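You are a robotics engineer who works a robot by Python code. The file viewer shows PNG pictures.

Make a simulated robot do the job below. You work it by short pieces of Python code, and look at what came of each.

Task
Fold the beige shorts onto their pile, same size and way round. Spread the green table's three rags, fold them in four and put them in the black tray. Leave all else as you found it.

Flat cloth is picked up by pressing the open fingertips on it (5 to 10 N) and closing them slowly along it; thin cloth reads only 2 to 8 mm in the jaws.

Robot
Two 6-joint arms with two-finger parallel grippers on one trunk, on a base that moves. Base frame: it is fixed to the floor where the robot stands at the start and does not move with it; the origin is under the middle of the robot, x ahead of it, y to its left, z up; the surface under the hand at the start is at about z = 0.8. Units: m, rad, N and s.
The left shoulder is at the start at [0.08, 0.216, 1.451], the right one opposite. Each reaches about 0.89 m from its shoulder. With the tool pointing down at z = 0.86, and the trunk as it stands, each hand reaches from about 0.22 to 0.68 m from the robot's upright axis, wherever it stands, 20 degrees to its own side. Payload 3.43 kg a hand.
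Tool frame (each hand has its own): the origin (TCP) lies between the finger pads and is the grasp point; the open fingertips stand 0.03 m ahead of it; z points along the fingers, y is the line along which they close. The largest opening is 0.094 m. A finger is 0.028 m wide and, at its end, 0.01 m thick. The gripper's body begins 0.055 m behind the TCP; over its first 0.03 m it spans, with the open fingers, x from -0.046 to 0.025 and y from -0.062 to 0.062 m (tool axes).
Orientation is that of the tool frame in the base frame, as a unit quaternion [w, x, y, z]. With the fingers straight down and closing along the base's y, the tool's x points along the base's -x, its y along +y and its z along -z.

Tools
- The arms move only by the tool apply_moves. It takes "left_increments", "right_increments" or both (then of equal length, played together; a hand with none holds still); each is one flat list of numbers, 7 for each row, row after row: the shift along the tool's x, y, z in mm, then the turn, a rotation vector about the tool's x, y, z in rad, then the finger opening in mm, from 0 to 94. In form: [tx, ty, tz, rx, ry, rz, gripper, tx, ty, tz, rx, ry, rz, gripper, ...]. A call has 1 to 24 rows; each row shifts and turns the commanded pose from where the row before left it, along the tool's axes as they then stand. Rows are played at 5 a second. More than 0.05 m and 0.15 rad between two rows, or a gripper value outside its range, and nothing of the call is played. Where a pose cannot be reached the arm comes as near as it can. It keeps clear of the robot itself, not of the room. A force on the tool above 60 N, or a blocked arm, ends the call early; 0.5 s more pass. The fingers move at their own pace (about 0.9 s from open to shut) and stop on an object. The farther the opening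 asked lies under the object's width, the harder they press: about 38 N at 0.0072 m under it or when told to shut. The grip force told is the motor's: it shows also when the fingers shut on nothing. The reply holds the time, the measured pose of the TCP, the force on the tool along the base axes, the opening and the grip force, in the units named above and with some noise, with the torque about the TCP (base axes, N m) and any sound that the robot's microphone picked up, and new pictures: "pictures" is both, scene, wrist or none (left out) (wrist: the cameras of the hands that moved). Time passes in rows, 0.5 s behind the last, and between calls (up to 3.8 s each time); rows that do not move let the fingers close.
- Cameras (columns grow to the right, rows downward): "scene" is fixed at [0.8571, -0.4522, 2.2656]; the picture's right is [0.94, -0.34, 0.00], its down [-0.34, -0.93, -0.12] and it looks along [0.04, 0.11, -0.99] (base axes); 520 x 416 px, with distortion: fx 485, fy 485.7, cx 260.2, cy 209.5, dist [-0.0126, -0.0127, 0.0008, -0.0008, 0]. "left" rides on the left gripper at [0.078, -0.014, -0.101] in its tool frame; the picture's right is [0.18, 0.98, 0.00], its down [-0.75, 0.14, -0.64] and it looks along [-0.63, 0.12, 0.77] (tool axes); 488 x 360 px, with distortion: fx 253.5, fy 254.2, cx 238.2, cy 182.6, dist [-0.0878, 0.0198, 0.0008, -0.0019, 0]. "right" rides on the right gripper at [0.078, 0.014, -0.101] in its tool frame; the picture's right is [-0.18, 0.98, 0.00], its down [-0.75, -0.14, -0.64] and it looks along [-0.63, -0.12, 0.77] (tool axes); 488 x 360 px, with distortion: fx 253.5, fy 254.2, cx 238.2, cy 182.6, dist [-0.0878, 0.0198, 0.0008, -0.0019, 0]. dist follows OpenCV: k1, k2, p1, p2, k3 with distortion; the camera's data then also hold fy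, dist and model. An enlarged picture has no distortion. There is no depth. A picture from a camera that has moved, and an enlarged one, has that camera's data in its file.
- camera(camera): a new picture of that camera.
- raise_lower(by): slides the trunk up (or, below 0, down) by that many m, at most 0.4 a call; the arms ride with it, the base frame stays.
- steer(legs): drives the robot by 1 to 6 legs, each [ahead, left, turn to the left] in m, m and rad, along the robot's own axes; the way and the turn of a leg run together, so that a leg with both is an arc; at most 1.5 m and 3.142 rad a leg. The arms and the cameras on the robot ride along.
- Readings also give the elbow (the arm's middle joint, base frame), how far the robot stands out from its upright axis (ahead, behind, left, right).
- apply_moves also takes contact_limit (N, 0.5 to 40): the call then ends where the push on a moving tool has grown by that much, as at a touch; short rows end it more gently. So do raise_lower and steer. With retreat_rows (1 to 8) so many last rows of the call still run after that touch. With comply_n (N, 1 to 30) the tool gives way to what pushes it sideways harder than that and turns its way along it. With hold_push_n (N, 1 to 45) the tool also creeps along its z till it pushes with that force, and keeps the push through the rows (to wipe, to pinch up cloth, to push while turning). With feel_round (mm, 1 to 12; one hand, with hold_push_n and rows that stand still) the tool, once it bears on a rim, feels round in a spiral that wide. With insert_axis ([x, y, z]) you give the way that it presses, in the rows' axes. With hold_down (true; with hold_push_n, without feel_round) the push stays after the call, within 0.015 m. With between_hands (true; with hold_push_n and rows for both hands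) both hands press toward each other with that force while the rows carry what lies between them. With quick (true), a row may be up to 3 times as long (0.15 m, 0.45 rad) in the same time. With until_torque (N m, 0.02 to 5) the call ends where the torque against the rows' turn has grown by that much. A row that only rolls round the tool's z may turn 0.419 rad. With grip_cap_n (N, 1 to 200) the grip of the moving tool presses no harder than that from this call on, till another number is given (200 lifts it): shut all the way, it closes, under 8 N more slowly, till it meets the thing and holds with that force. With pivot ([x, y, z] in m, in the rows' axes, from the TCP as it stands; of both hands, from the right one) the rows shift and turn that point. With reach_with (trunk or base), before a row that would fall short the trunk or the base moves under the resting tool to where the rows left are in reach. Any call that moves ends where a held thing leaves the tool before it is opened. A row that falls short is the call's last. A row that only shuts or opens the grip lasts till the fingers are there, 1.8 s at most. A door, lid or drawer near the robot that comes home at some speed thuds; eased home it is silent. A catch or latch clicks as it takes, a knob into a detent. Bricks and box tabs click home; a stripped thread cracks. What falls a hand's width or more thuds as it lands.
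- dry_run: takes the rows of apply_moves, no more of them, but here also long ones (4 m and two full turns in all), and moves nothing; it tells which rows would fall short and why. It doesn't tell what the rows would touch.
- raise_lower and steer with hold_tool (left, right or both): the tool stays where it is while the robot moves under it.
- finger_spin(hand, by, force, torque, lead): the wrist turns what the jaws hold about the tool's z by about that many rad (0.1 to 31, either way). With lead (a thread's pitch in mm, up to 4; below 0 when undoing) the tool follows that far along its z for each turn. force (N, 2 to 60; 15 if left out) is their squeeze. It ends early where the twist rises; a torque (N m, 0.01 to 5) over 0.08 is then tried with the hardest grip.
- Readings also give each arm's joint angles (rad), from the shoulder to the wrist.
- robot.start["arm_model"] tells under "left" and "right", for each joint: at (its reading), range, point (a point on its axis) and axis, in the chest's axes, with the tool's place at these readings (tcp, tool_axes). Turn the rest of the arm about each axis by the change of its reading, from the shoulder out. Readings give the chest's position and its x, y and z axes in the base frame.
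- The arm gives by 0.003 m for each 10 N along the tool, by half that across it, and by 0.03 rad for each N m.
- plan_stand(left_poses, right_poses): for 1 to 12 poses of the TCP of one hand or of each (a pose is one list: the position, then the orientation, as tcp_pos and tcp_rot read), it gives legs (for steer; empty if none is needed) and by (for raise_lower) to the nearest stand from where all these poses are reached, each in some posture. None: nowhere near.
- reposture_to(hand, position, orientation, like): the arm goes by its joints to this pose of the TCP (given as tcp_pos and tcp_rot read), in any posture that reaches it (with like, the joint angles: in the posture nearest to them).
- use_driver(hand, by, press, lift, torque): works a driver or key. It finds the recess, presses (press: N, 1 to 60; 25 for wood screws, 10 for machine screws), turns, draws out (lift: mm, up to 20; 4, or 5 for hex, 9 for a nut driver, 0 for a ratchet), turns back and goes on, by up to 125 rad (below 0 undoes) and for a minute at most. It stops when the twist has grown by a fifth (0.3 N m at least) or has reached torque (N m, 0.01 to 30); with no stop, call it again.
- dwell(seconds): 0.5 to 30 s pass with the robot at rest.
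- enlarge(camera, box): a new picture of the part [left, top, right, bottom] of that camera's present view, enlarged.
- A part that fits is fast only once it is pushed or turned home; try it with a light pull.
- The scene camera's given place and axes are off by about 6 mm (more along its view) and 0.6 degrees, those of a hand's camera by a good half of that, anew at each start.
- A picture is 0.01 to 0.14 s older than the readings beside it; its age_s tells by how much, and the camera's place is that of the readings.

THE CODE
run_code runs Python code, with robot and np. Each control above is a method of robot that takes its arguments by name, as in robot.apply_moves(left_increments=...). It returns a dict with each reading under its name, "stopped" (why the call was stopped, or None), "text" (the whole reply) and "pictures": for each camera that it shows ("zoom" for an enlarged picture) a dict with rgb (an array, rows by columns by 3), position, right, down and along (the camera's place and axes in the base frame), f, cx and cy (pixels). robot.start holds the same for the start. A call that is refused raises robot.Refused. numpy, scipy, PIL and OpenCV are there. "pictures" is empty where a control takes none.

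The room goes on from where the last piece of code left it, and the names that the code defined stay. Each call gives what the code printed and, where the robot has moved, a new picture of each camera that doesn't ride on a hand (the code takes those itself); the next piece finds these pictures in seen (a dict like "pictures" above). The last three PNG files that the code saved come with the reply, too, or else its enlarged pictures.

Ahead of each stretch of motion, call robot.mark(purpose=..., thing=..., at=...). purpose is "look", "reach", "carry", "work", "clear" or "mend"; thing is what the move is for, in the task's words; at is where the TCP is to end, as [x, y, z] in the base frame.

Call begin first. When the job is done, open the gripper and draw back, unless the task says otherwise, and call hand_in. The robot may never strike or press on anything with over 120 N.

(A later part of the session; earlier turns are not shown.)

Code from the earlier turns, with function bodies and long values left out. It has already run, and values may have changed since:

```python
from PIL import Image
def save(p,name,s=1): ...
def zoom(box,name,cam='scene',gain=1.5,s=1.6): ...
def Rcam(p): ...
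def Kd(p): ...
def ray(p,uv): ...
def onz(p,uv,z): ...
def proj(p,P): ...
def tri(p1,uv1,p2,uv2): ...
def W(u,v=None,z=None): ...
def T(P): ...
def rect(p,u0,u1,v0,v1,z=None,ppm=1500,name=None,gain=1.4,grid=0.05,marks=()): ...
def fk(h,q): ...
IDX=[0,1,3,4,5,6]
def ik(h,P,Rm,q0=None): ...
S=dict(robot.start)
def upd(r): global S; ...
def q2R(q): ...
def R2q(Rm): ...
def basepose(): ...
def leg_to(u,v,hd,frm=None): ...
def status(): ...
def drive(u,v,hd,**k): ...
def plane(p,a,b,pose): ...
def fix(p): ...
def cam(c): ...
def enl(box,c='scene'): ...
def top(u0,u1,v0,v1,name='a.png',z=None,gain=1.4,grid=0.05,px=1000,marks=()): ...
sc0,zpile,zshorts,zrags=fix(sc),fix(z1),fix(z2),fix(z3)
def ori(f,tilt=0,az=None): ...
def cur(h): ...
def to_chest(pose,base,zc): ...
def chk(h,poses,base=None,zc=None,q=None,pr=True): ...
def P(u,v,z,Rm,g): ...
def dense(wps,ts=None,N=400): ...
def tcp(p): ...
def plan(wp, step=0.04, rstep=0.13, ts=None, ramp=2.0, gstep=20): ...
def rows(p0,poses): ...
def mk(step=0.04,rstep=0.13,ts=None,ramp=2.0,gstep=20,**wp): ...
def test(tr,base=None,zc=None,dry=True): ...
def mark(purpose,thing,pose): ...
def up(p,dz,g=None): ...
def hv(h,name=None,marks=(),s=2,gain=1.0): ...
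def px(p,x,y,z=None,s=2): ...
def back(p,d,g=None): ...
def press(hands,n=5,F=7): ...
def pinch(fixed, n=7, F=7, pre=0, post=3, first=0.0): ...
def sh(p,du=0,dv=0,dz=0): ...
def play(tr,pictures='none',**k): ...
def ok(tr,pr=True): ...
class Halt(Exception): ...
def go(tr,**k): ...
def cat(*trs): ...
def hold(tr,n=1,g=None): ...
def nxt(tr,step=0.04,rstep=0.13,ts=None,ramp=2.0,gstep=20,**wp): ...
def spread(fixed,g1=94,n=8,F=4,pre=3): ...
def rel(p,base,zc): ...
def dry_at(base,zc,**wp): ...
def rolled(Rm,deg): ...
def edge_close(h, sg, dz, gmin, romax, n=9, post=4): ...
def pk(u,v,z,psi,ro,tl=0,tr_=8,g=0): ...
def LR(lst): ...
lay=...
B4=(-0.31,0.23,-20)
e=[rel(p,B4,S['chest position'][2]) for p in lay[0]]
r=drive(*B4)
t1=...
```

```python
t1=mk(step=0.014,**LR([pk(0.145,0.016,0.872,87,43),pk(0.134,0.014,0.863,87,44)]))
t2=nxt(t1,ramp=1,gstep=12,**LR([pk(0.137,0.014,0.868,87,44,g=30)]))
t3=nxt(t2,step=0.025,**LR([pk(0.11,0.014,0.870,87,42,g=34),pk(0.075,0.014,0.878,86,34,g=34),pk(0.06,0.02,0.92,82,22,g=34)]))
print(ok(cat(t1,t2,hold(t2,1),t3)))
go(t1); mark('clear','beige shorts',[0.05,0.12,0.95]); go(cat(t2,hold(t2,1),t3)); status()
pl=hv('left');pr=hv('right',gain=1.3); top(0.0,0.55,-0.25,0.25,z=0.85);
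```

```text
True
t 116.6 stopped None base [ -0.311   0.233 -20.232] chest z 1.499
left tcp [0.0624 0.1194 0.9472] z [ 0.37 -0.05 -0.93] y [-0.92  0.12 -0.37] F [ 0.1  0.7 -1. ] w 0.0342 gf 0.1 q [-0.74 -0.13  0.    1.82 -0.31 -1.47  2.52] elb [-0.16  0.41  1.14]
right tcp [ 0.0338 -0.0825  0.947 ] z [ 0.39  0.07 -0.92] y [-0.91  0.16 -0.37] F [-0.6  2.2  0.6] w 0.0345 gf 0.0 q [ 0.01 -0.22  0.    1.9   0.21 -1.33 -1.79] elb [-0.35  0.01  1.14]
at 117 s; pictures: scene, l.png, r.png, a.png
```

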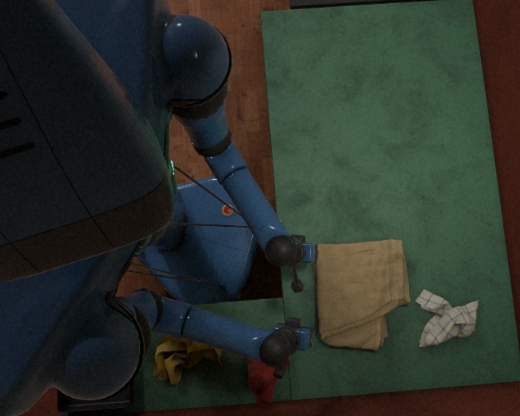

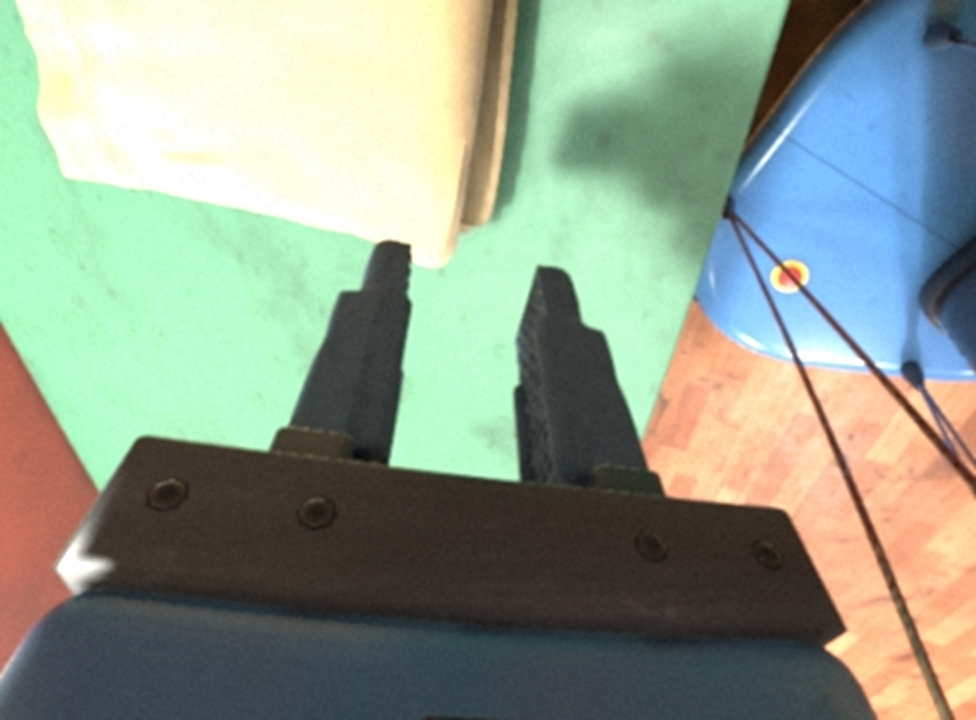

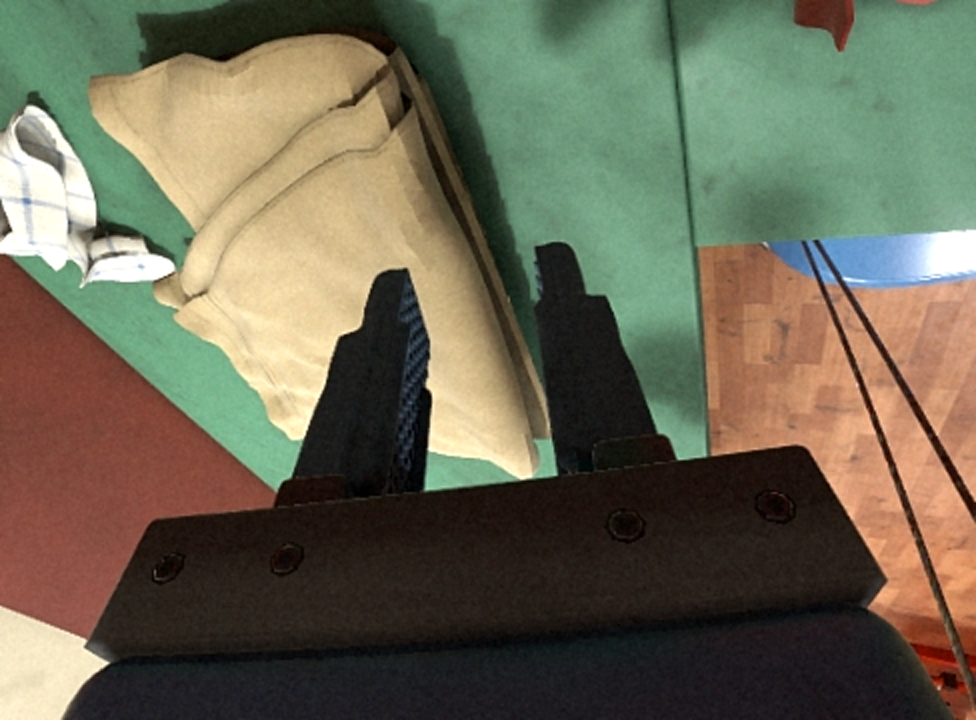

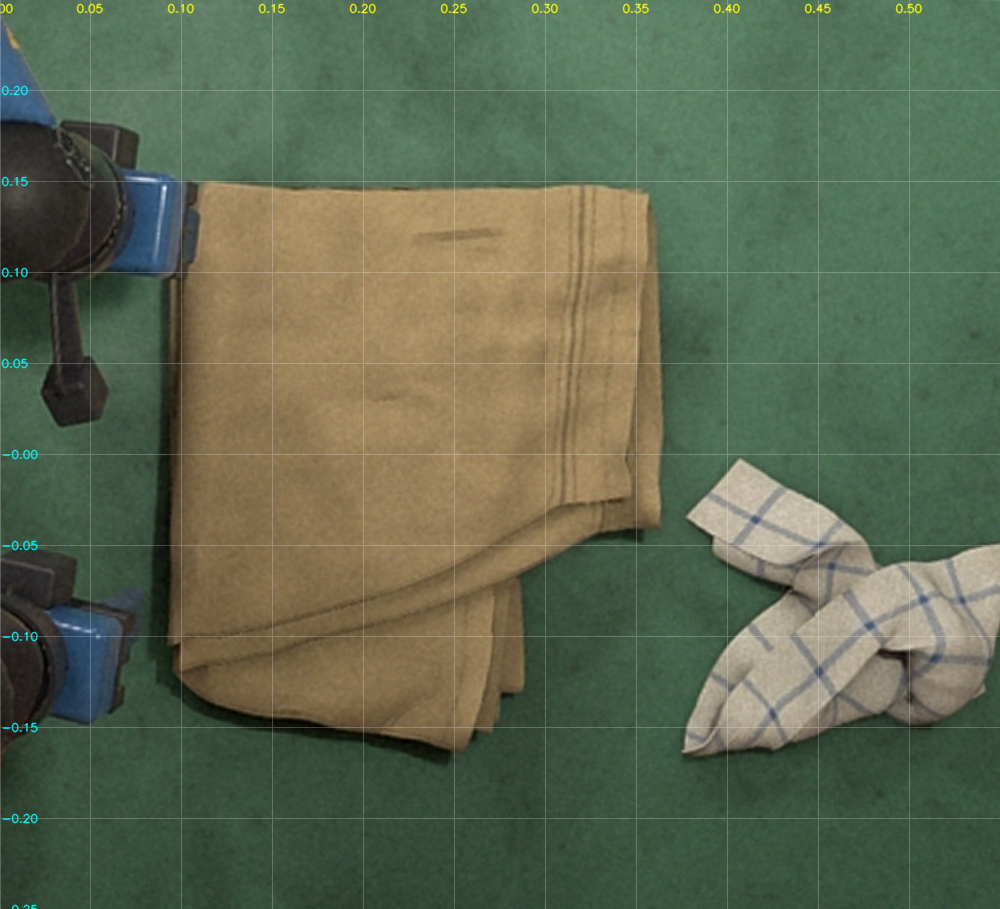

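```python
zw=top(0.36,0.62,-0.21,0.04,name='a.png',z=0.815,gain=1.5,grid=0.02)
rect(zrags,-0.43,-0.16,-0.26,0.01,z=0.815,ppm=3600,name='b.png',gain=2,grid=0.02)
rect(zrags,-0.19,0.08,-0.32,-0.05,z=0.815,ppm=3600,name='c.png',gain=2,grid=0.02);
```

```text
at 117 s; pictures: a.png, b.png, c.png
```

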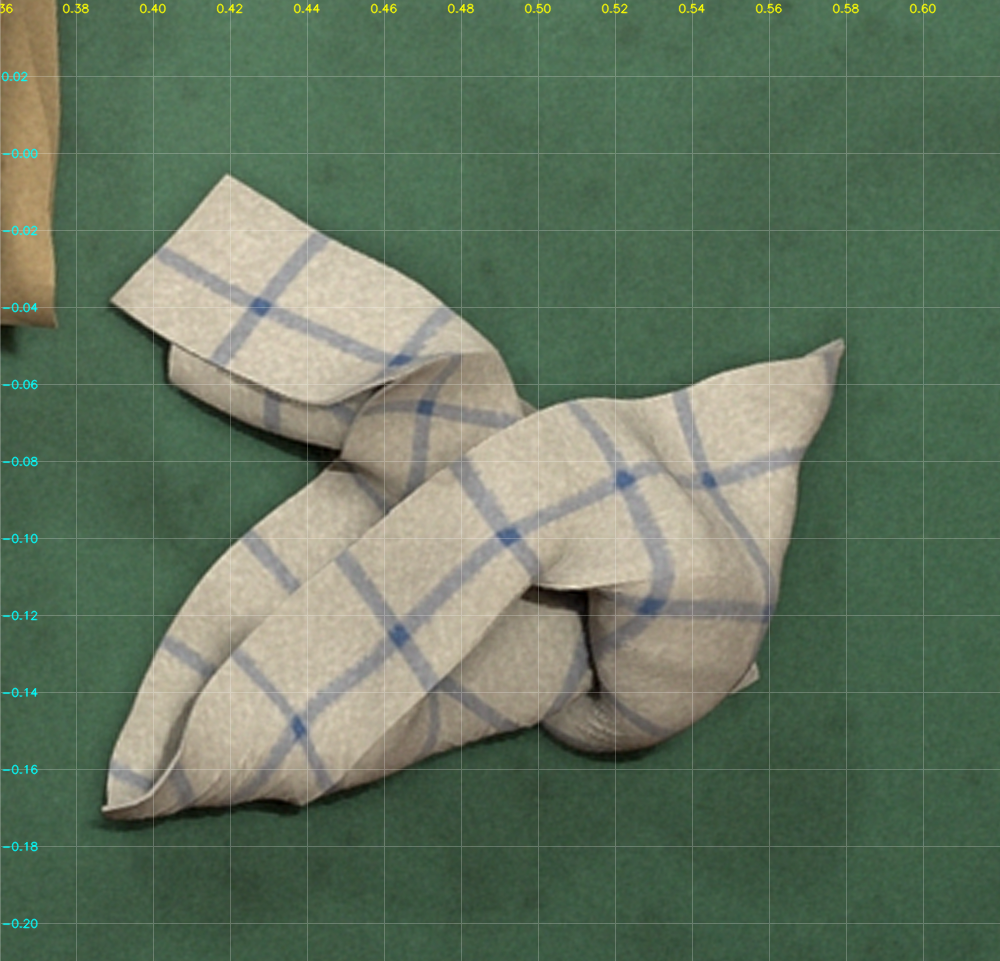

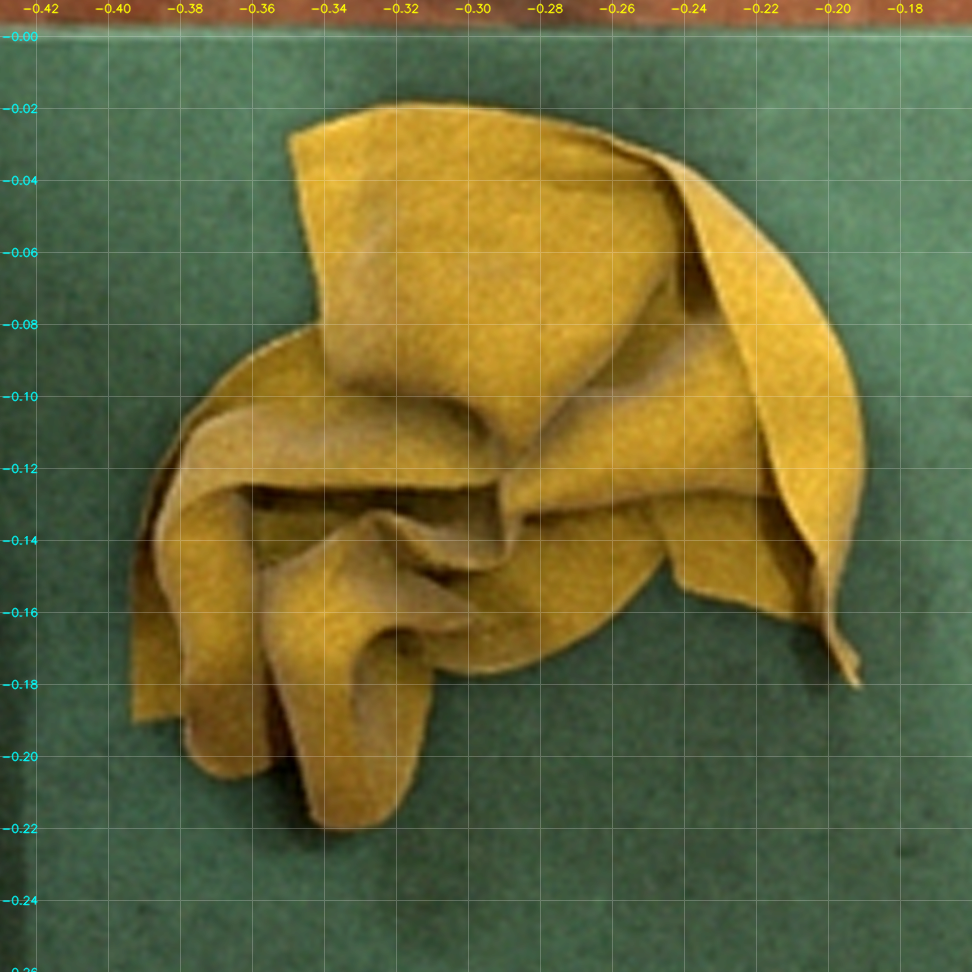

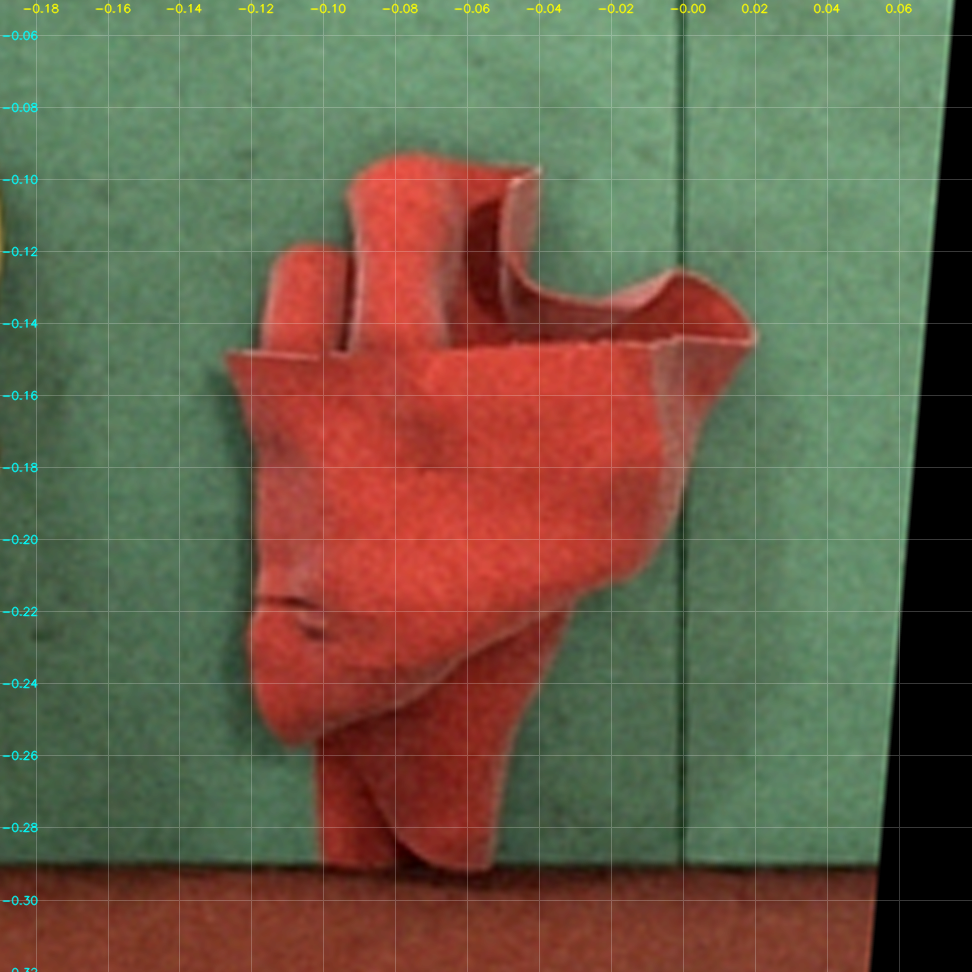

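```python
a=enl([0,40,110,160],'right'); save(a,'r.png',2); print(a['rgb'].shape)
zw2=enl([405,280,490,355]); Image.fromarray(np.clip(zw2['rgb']*1.5,0,255).astype(np.uint8)).resize((1040,834),Image.LANCZOS).save('a.png')
```

```text
(360, 488, 3)
at 117 s; pictures: r.png, a.png
```

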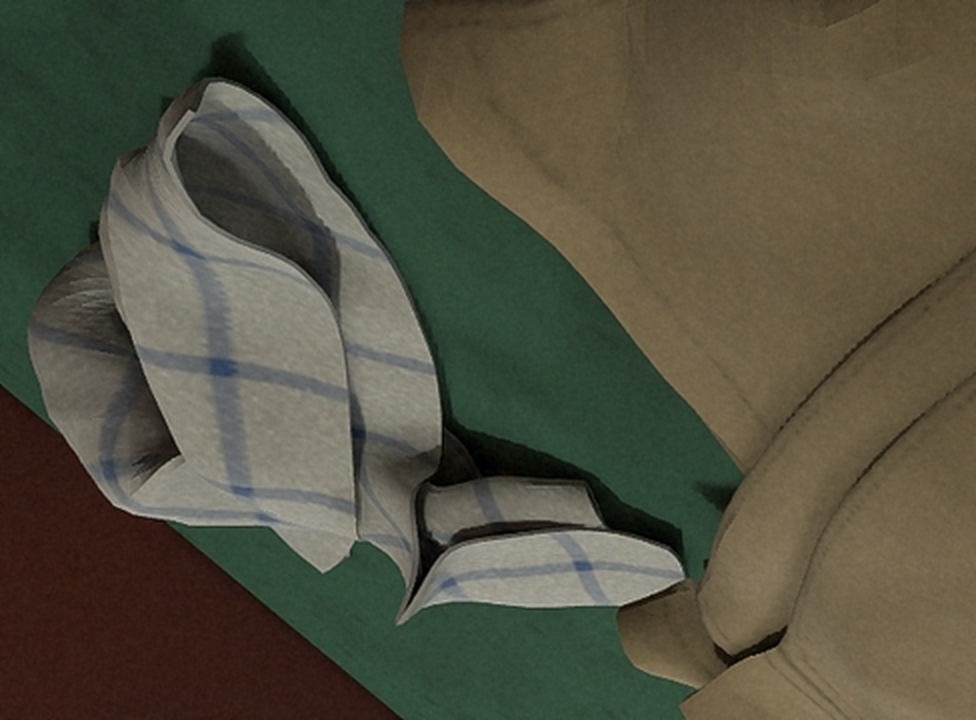

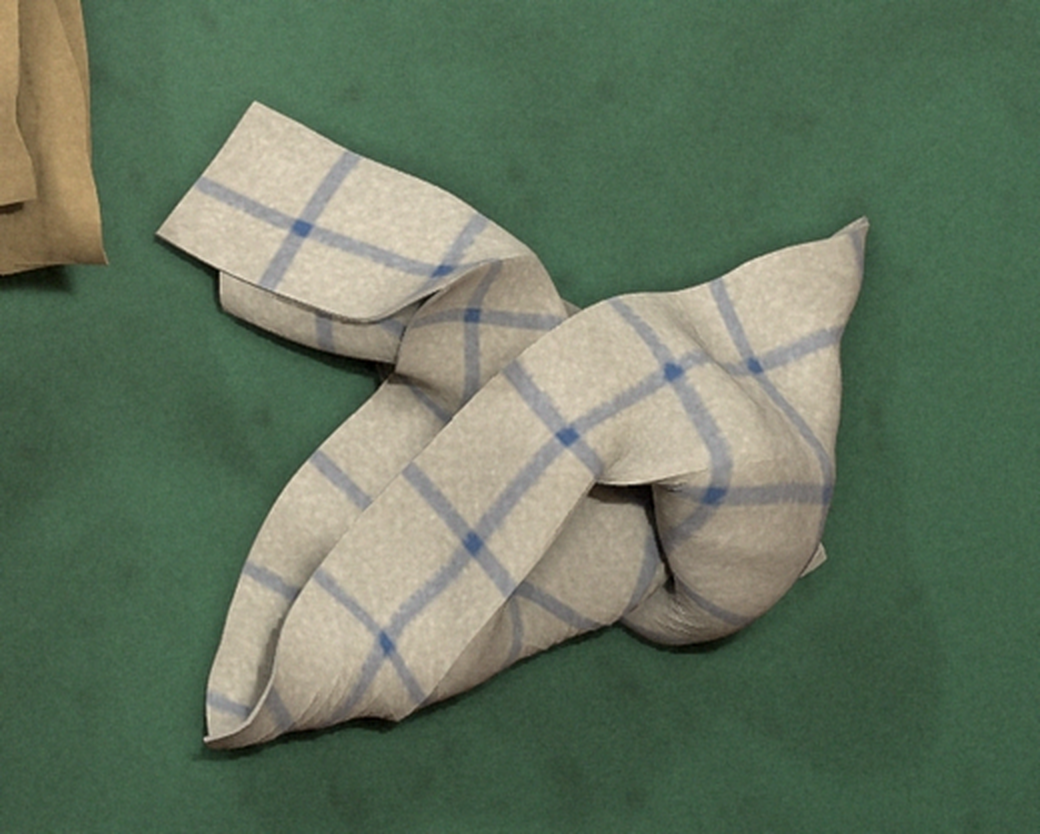

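```python
def tr2(p1,a1,p2,a2,s1=2,s2=2):
    X,e=tri(p1,((a1[0]+.5)/s1-.5,(a1[1]+.5)/s1-.5),p2,((a2[0]+.5)/s2-.5,(a2[1]+.5)/s2-.5)); return np.round(T(X),4),round(e,4)
for nm,u1,u2 in [('A',(686,578),(157,235)),('A cross',(582,567),(302,229)),('cross2',(449,583),(441,271)),('peak',(399,623),(505,257)),('under',(588,482),(221,308)),('B',(212,80),(205,740)),('B2',(190,113),(205,740)),('x1',(222,367),(473,543)),('x0',(183,247),(385,644)),('x2',(243,492),(568,436)),('C',(324,571),(865,217))]:
    print(nm,tr2(a,u1,zw2,u2))
b=enl([10,45,55,80],'right'); Image.fromarray(np.clip(b['rgb']*1.4,0,255).astype(np.uint8)).resize((976,720),Image.LANCZOS).save('r.png')
b=enl([412,330,440,352]); Image.fromarray(np.clip(b['rgb']*1.5,0,255).astype(np.uint8)).resize((1040,834),Image.LANCZOS).save('a.png')
```

```text
A (array([ 0.3877, -0.0373,  0.8172]), np.float64(0.0026))
A cross (array([ 0.4281, -0.0424,  0.8178]), np.float64(0.0054))
cross2 (array([ 0.4564, -0.0543,  0.8378]), np.float64(0.0059))
peak (array([ 0.4685, -0.051 ,  0.852 ]), np.float64(0.007))
under (array([ 0.4076, -0.063 ,  0.8075]), np.float64(0.0064))
B (array([ 0.3867, -0.1742,  0.8179]), np.float64(0.0082))
B2 (array([ 0.3831, -0.1714,  0.8289]), np.float64(0.0068))
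x1 (array([ 0.4567, -0.1252,  0.8368]), np.float64(0.0067))
x0 (array([ 0.4326, -0.1505,  0.8308]), np.float64(0.0075))
x2 (array([ 0.4799, -0.0976,  0.8496]), np.float64(0.006))
C (array([ 0.5793, -0.0522,  0.8173]), np.float64(0.0085))
at 117 s; pictures: r.png, a.png
```

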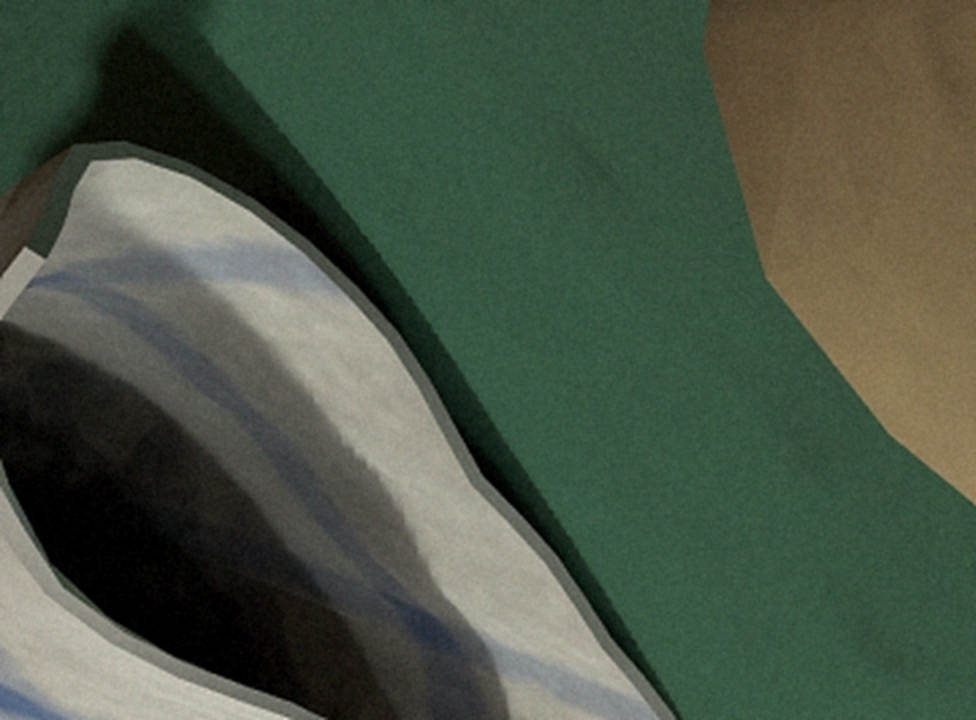

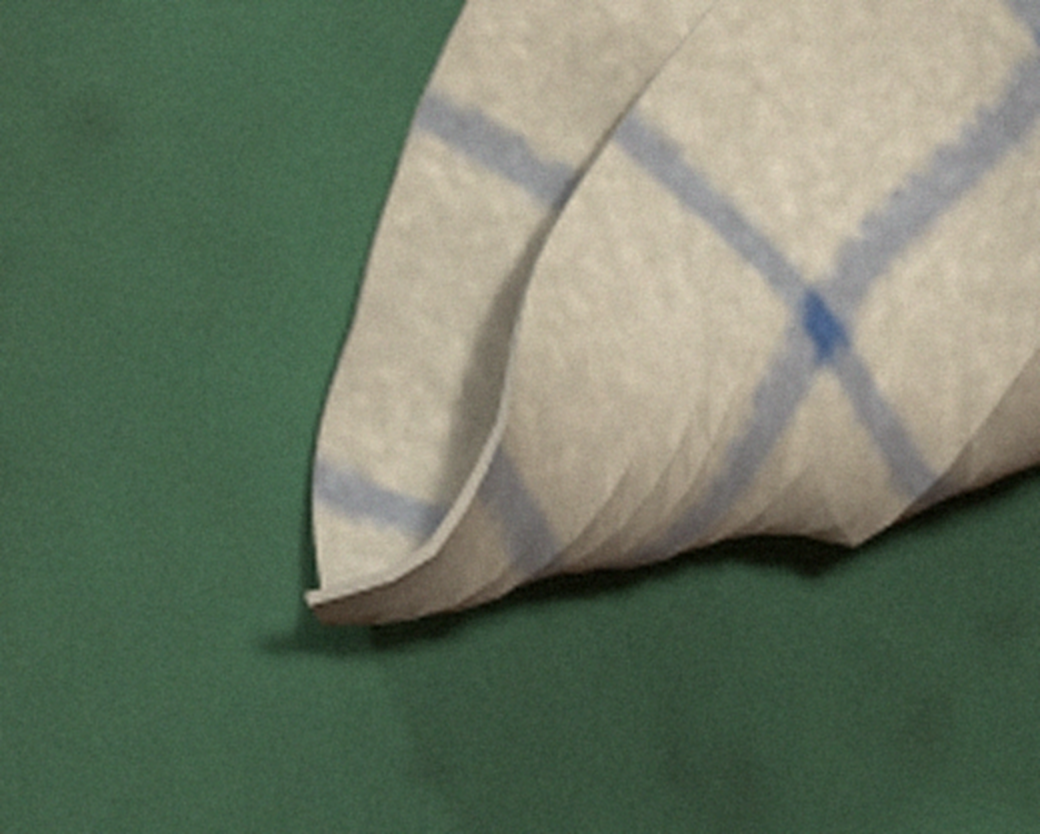

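```python
B5=(-0.195,0.225,-22)
gA=P(0.396,-0.037,0.806,rolled(ori(-15,9),-8),48); gB=P(0.396,-0.166,0.809,rolled(ori(14,16),10),40)
print(gA[1][:,2],gB[1][:,2])
gA=P(0.396,-0.037,0.806,rolled(ori(-15,9),8),48); gB=P(0.396,-0.166,0.809,rolled(ori(14,16),-8),40)
print(gA[1][:,2],gB[1][:,2])
print(dry_at(B5,1.38,left=[up(gA,0.06),gA],right=[up(gB,0.06),gB])[:500])
chk('left',[gA],B5,1.38);chk('right',[gB],B5,1.38)
```

```text
[ 0.1856542   0.0943367  -0.97807623] [ 0.30539588 -0.10282043 -0.94665797]
[ 0.11361291 -0.17452508 -0.97807623] [ 0.23117793  0.20107283 -0.95190676]
every row is in reach
l 0 [ 0.396 -0.037  0.806] err 0.0000 q [-0.38  0.69  0.72  0.05 -1.2   0.48] mg 0.68 elb [0.15 0.22 1.12]
r 0 [ 0.396 -0.166  0.809] err 0.0000 q [-0.02  0.81  0.49  0.3  -1.16 -0.73] mg 0.45 elb [ 0.07 -0.11  1.16]
at 117 s; pictures: scene
```

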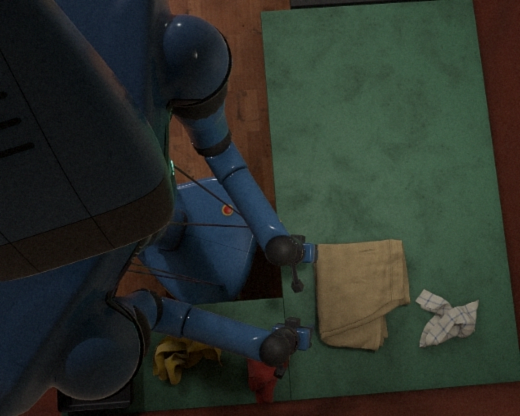

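```python
zc=S['chest position'][2]
aL=rel(up(gA,0.06),B5,1.38); aR=rel(up(gB,0.06),B5,1.38); print(aL[0],aR[0])
mark('reach','checked rag',gA)
go(mk(left=[aL],right=[aR])); r=drive(*B5); print(r['stopped'])
if not r['stopped']: r=upd(robot.raise_lower(by=1.38-zc)); print(r['stopped'])
status()
A_=[0.3877,-0.0373,0.8172]; B_=[0.3831,-0.1714,0.829]
pl=hv('left',marks=[A_,B_]);pr=hv('right',marks=[A_,B_],gain=1.2)
```

```text
[ 0.28772531 -0.01031054  0.985     ] [ 0.29170585 -0.13924912  0.988     ]
None
None
t 124.5 stopped None base [ -0.194   0.22  -21.32 ] chest z 1.3804
left tcp [ 0.3908 -0.0312  0.8965] z [ 0.11 -0.17 -0.98] y [ 0.28  0.95 -0.14] F [-0.4  0.3 -0.1] w 0.0481 gf 0.0 q [-0.38  0.62  0.    1.03  0.05 -1.45  0.49] elb [0.14 0.22 1.11]
right tcp [ 0.387  -0.1733  0.8984] z [ 0.23  0.2  -0.95] y [-0.28  0.95  0.14] F [-0.2  1.3 -1.2] w 0.0403 gf 0.1 q [-0.02  0.69  0.    0.9   0.28 -1.45 -0.64] elb [ 0.04 -0.1   1.12]
at 125 s; pictures: scene, l.png, r.png
```

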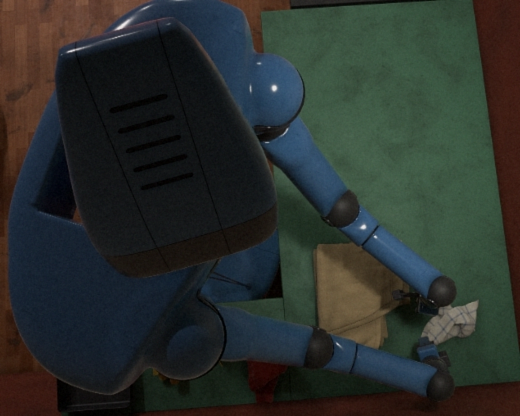

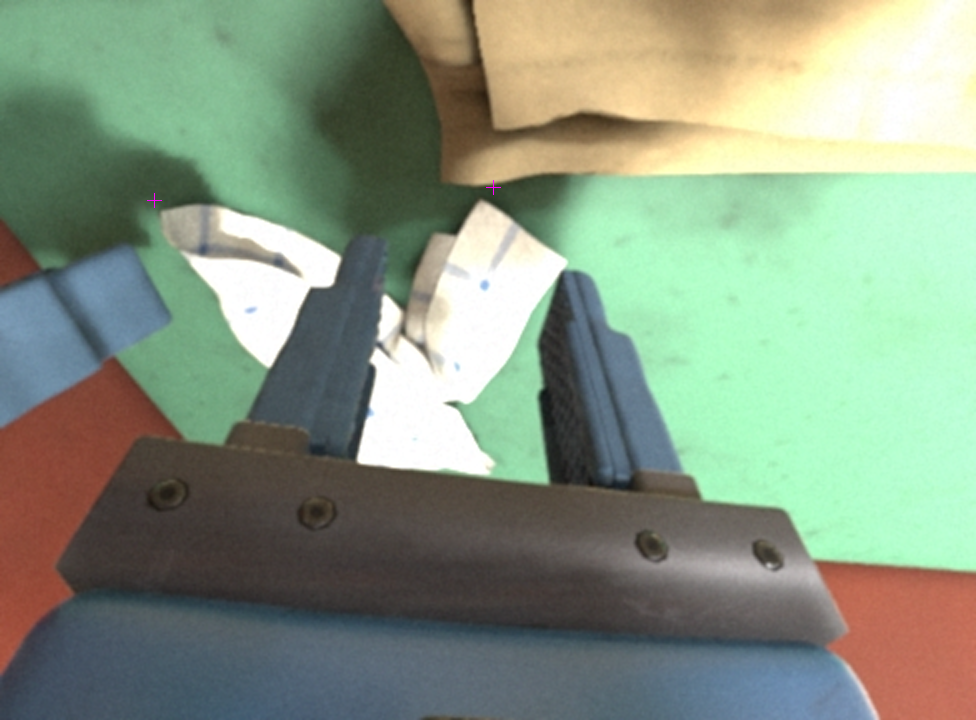

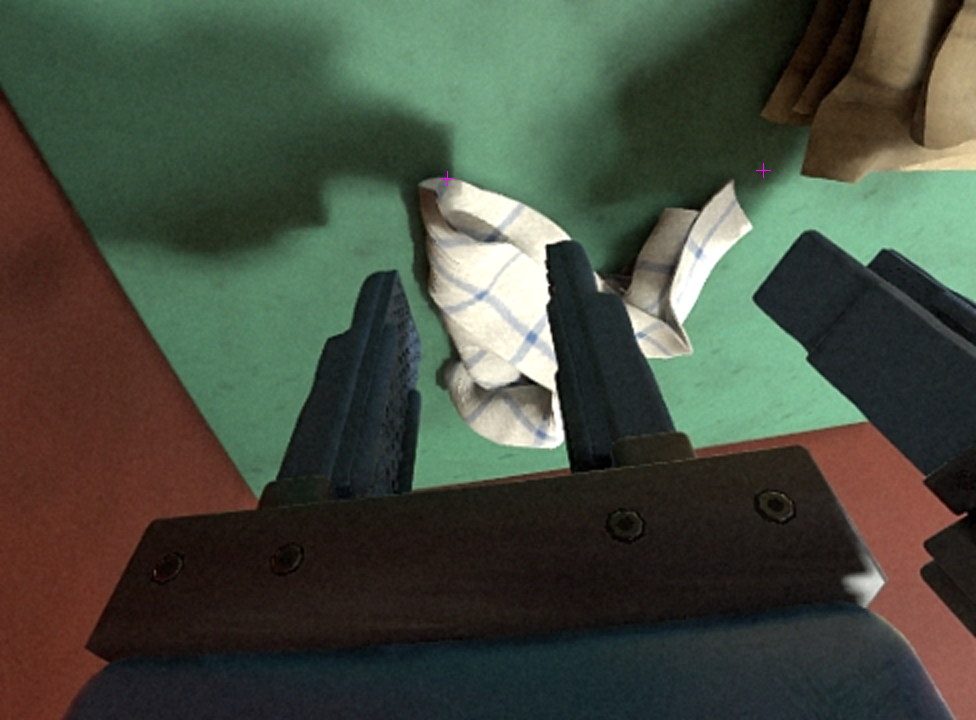

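```python
zl=enl([200,85,300,160],'left'); zr=enl([300,75,400,150],'right'); zr2=enl([190,70,290,145],'right')
save(zl,'l.png',2); save(zr,'r.png',2); save(zr2,'a.png',2)
for nm,u1,u2 in [('A',(482,200),(731,180)),('fold',(567,263),(752,228)),('cross',(485,285),(698,254)),('under',(432,235),(664,208)),('B',(162,210),(440,178))]:
    print(nm,tr2(pl,u1,pr,u2))
print(tr2(pl,(482,200),zw2,(157,235)),tr2(pr,(731,180),zw2,(157,235)))
```

```text
A (array([ 0.397 , -0.0437,  0.8097]), np.float64(0.0007))
fold (array([ 0.4285, -0.0109,  0.8045]), np.float64(0.0002))
cross (array([ 0.434 , -0.0451,  0.8151]), np.float64(0.0012))
under (array([ 0.4148, -0.0675,  0.8057]), np.float64(0.0))
B (array([ 0.3875, -0.1732,  0.8252]), np.float64(0.0033))
(array([ 0.3813, -0.037 ,  0.8383]), np.float64(0.0014)) (array([ 0.3953, -0.0408,  0.8067]), np.float64(0.0074))
at 125 s; pictures: l.png, r.png, a.png
```

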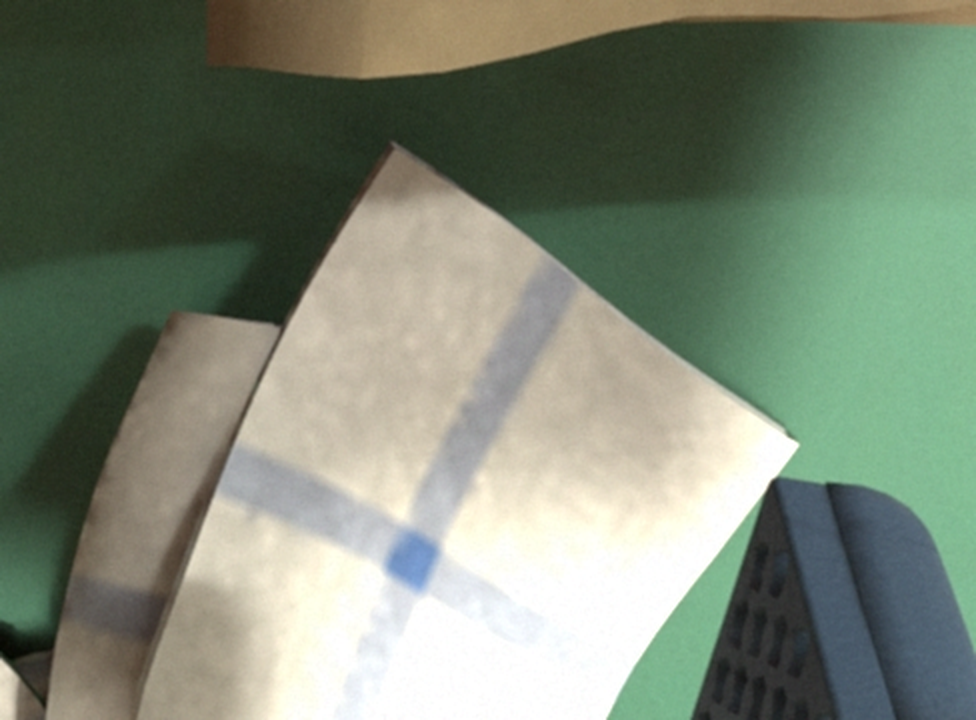

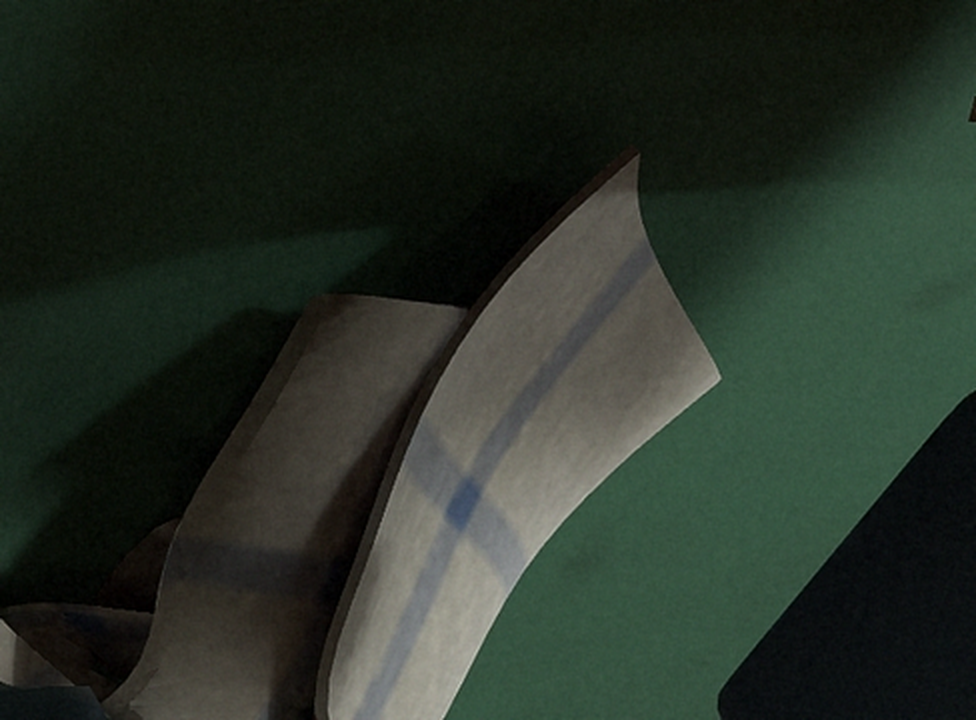

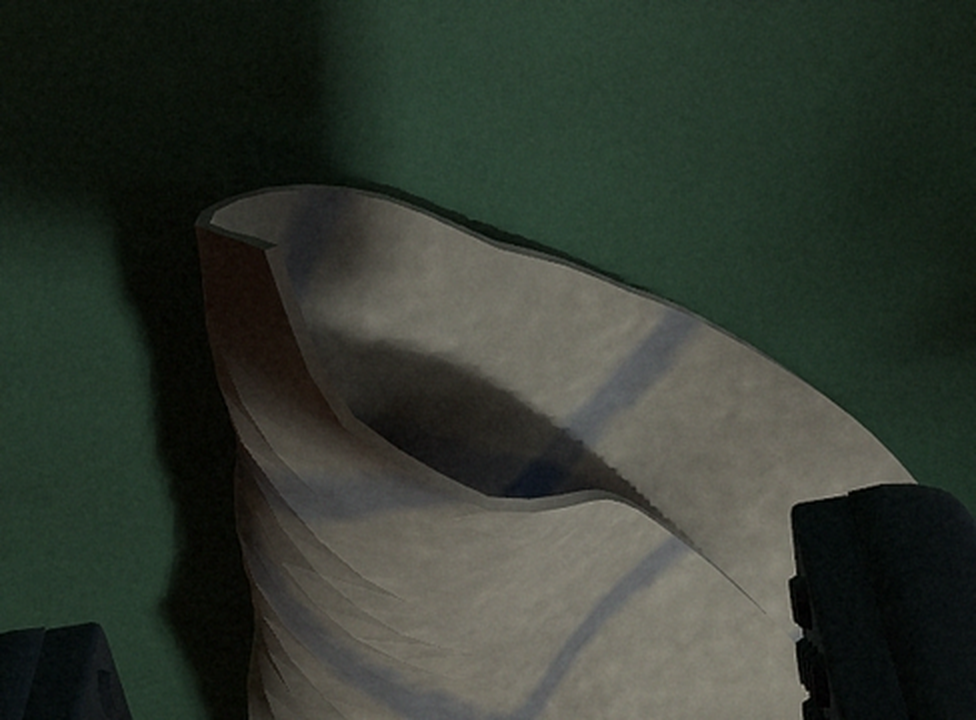

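```python
CAL=[(zw2,(157,235),[0.397,-0.0437,0.8097]),(zw2,(254,101),[0.4285,-0.0109,0.8045]),(zw2,(302,229),[0.434,-0.0451,0.8151])]
gA=P(0.405,-0.0455,0.8072,rolled(ori(-14,7),7),52); gB=P(0.401,-0.172,0.810,rolled(ori(14,16),-8),38)
go(mk(step=0.022,left=[sh(gA,0,0.002,0.022),gA],right=[sh(gB,0,0,0.022),gB])); status()
pl=hv('left');pr=hv('right',gain=1.2)
```

```text
t 126.7 stopped None base [ -0.194   0.22  -21.32 ] chest z 1.3804
left tcp [ 0.4019 -0.0401  0.8358] z [ 0.09 -0.14 -0.99] y [ 0.25  0.96 -0.12] F [1.4 1.6 0.6] w 0.0522 gf 0.1 q [-0.38  0.8   0.    0.51  0.05 -1.15  0.49] elb [0.17 0.19 1.16]
right tcp [ 0.3933 -0.1769  0.8377] z [ 0.23  0.2  -0.95] y [-0.27  0.95  0.14] F [ 0.3  1.1 -0.3] w 0.0374 gf 0.0 q [-0.01  0.83  0.    0.45  0.3  -1.14 -0.74] elb [ 0.07 -0.11  1.16]
at 127 s; pictures: scene, l.png, r.png
```

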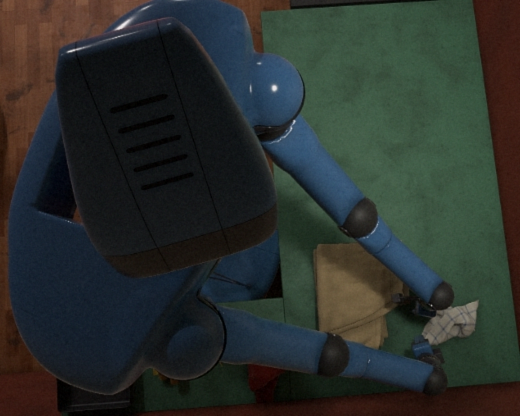

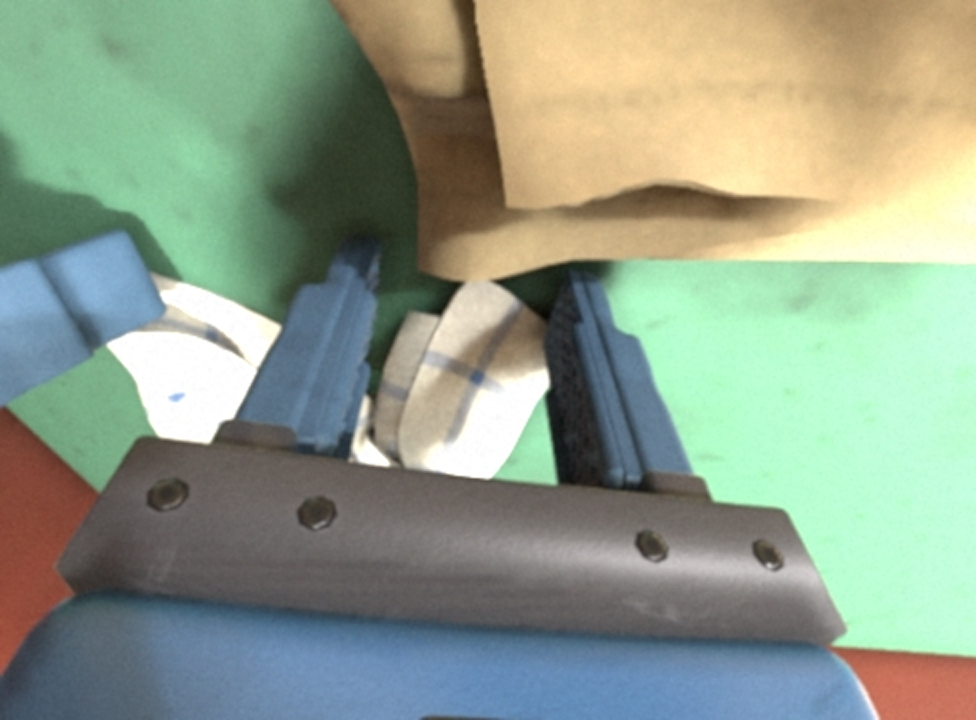

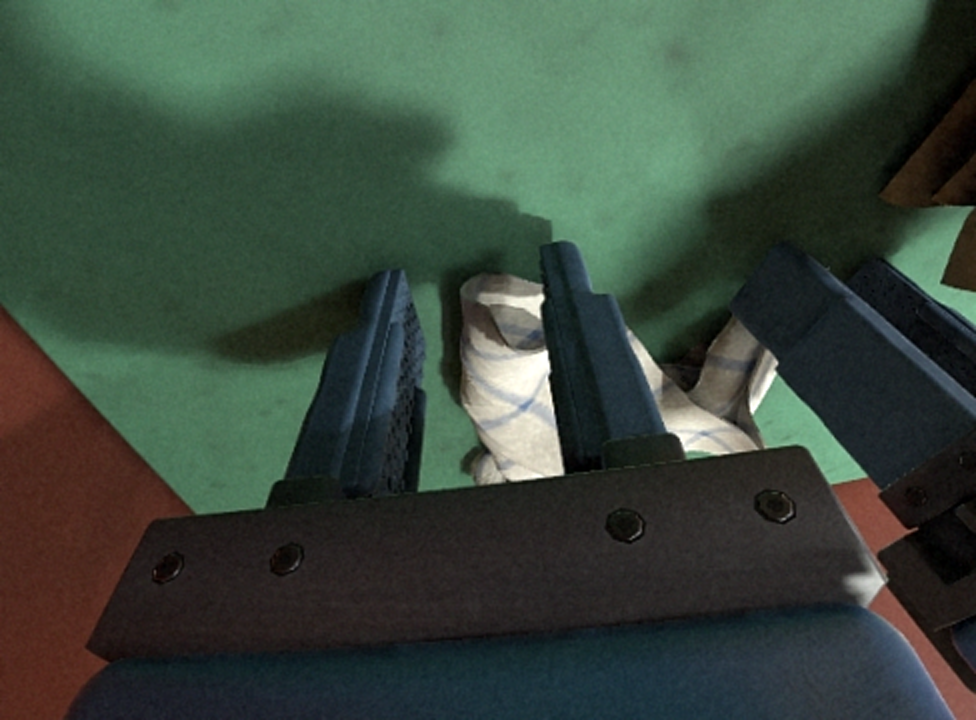

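```python
def closing(h,dz=0,n=4,post=3,shift=(0,0)):
    c=cur(h); g0=c[2]; ps=[]
    for i in range(n+post):
        s=min(1,(i+1)/n); g=g0*(1-s); g=0 if s==1 else max(g,13)
        ps.append((c[0]+np.array([shift[0],shift[1],dz])*s,c[1],g))
    return ps
mark('work','checked rag',gA)
go({'left':closing('left',-0.003),'right':closing('right',0)}); status()
pl=hv('left');pr=hv('right',gain=1.2)
```

```text
>> ['left_mean force: [1.4, 1.58, 2.09]', 'right_mean force: [1.15, 0.23, 1.24]']
t 138.6 stopped None base [ -0.194   0.22  -21.32 ] chest z 1.3804
left tcp [ 0.4023 -0.0406  0.8332] z [ 0.09 -0.14 -0.99] y [ 0.25  0.96 -0.12] F [0.9 1.9 2.1] w 0.0035 gf 3.8 q [-0.38  0.82  0.    0.47  0.05 -1.13  0.49] elb [0.17 0.19 1.16]
right tcp [ 0.3933 -0.1771  0.8386] z [ 0.23  0.2  -0.95] y [-0.28  0.95  0.14] F [1.1 0.4 1.2] w 0.002 gf 11.8 q [-0.01  0.83  0.    0.45  0.3  -1.15 -0.74] elb [ 0.07 -0.11  1.16]
at 139 s; pictures: scene, l.png, r.png
```

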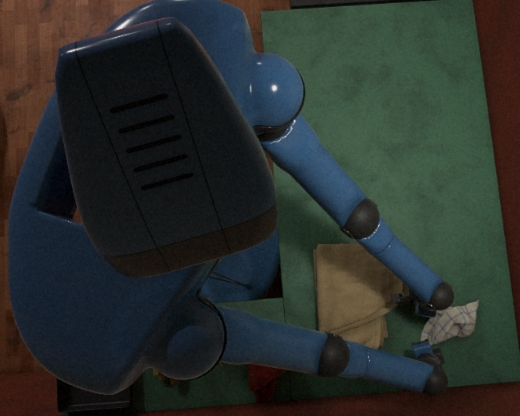

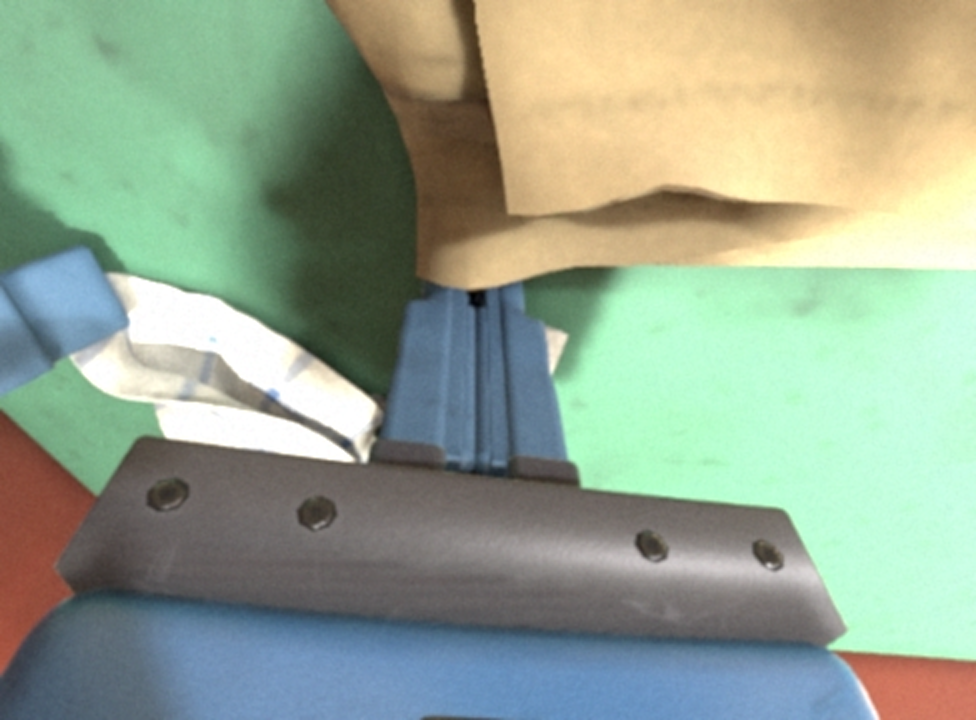

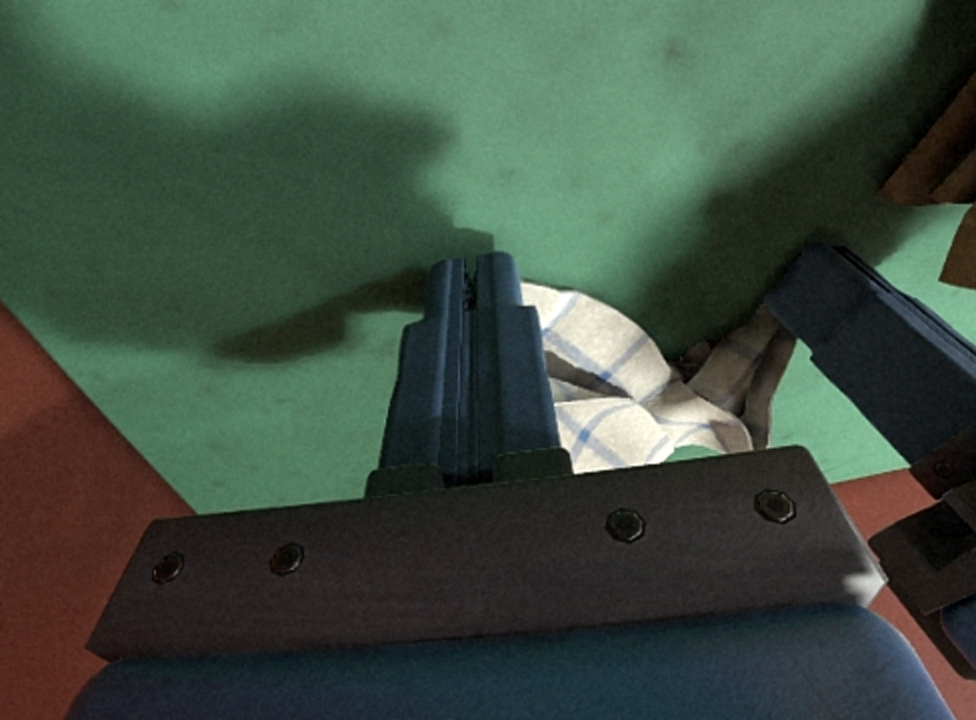

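```python
r=upd(robot.apply_moves(left_increments=[0,0,0,0,0,0,0],right_increments=[0,0,0,0,0,0,0],pictures='none')); status()
```

```text
t 138.9 stopped None base [ -0.194   0.22  -21.32 ] chest z 1.3804
left tcp [ 0.4023 -0.0406  0.8332] z [ 0.09 -0.14 -0.99] y [ 0.25  0.96 -0.12] F [0.9 1.9 2.1] w 0.0035 gf 4.6 q [-0.38  0.82  0.    0.47  0.05 -1.13  0.49] elb [0.17 0.19 1.16]
right tcp [ 0.3933 -0.1771  0.8386] z [ 0.23  0.2  -0.95] y [-0.28  0.95  0.14] F [1.  0.5 1.2] w 0.002 gf 11.7 q [-0.01  0.83  0.    0.45  0.3  -1.15 -0.74] elb [ 0.07 -0.11  1.16]
at 139 s; pictures: scene
```

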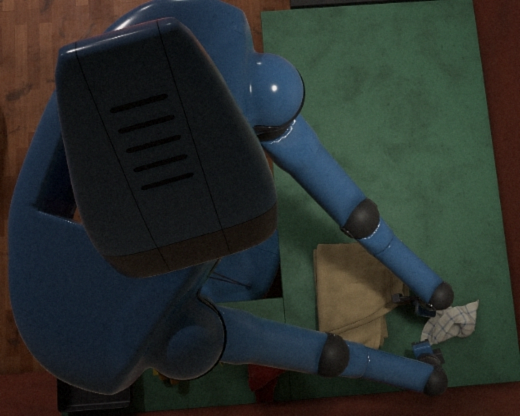

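```python
def firm(hands,thr=20):
    w=[h for h in hands if S[h+'_finger_force']<thr]
    if w:
        upd(robot.apply_moves(**{h+'_increments':[0,0,0,0,0,0,3.2, 0,0,0,0,0,0,0] for h in w},pictures='none'))
    print({h:(S[h+'_gripper_width'],S[h+'_finger_force']) for h in hands},S['time_s'])
firm(['left','right'])
if min(S['left_finger_force'],S['right_finger_force'])>10:
    mark('carry','checked rag',[0.42,0.0,1.0])
    go(mk(step=0.025,left=[P(0.412,-0.04,0.86,rolled(ori(-14,9),7),0),P(0.42,-0.02,0.92,rolled(ori(-14,14),7),0)],right=[P(0.408,-0.172,0.86,rolled(ori(14,18),-8),0),P(0.416,-0.175,0.92,rolled(ori(14,20),-8),0)])); status()
pl=hv('left');pr=hv('right',gain=1.2); top(0.3,0.68,-0.28,0.1,z=0.85);
```

```text
{'left': (0.0035, 4.3), 'right': (0.002, 37.5)} 144.3
at 144 s; pictures: scene, l.png, r.png, a.png
```

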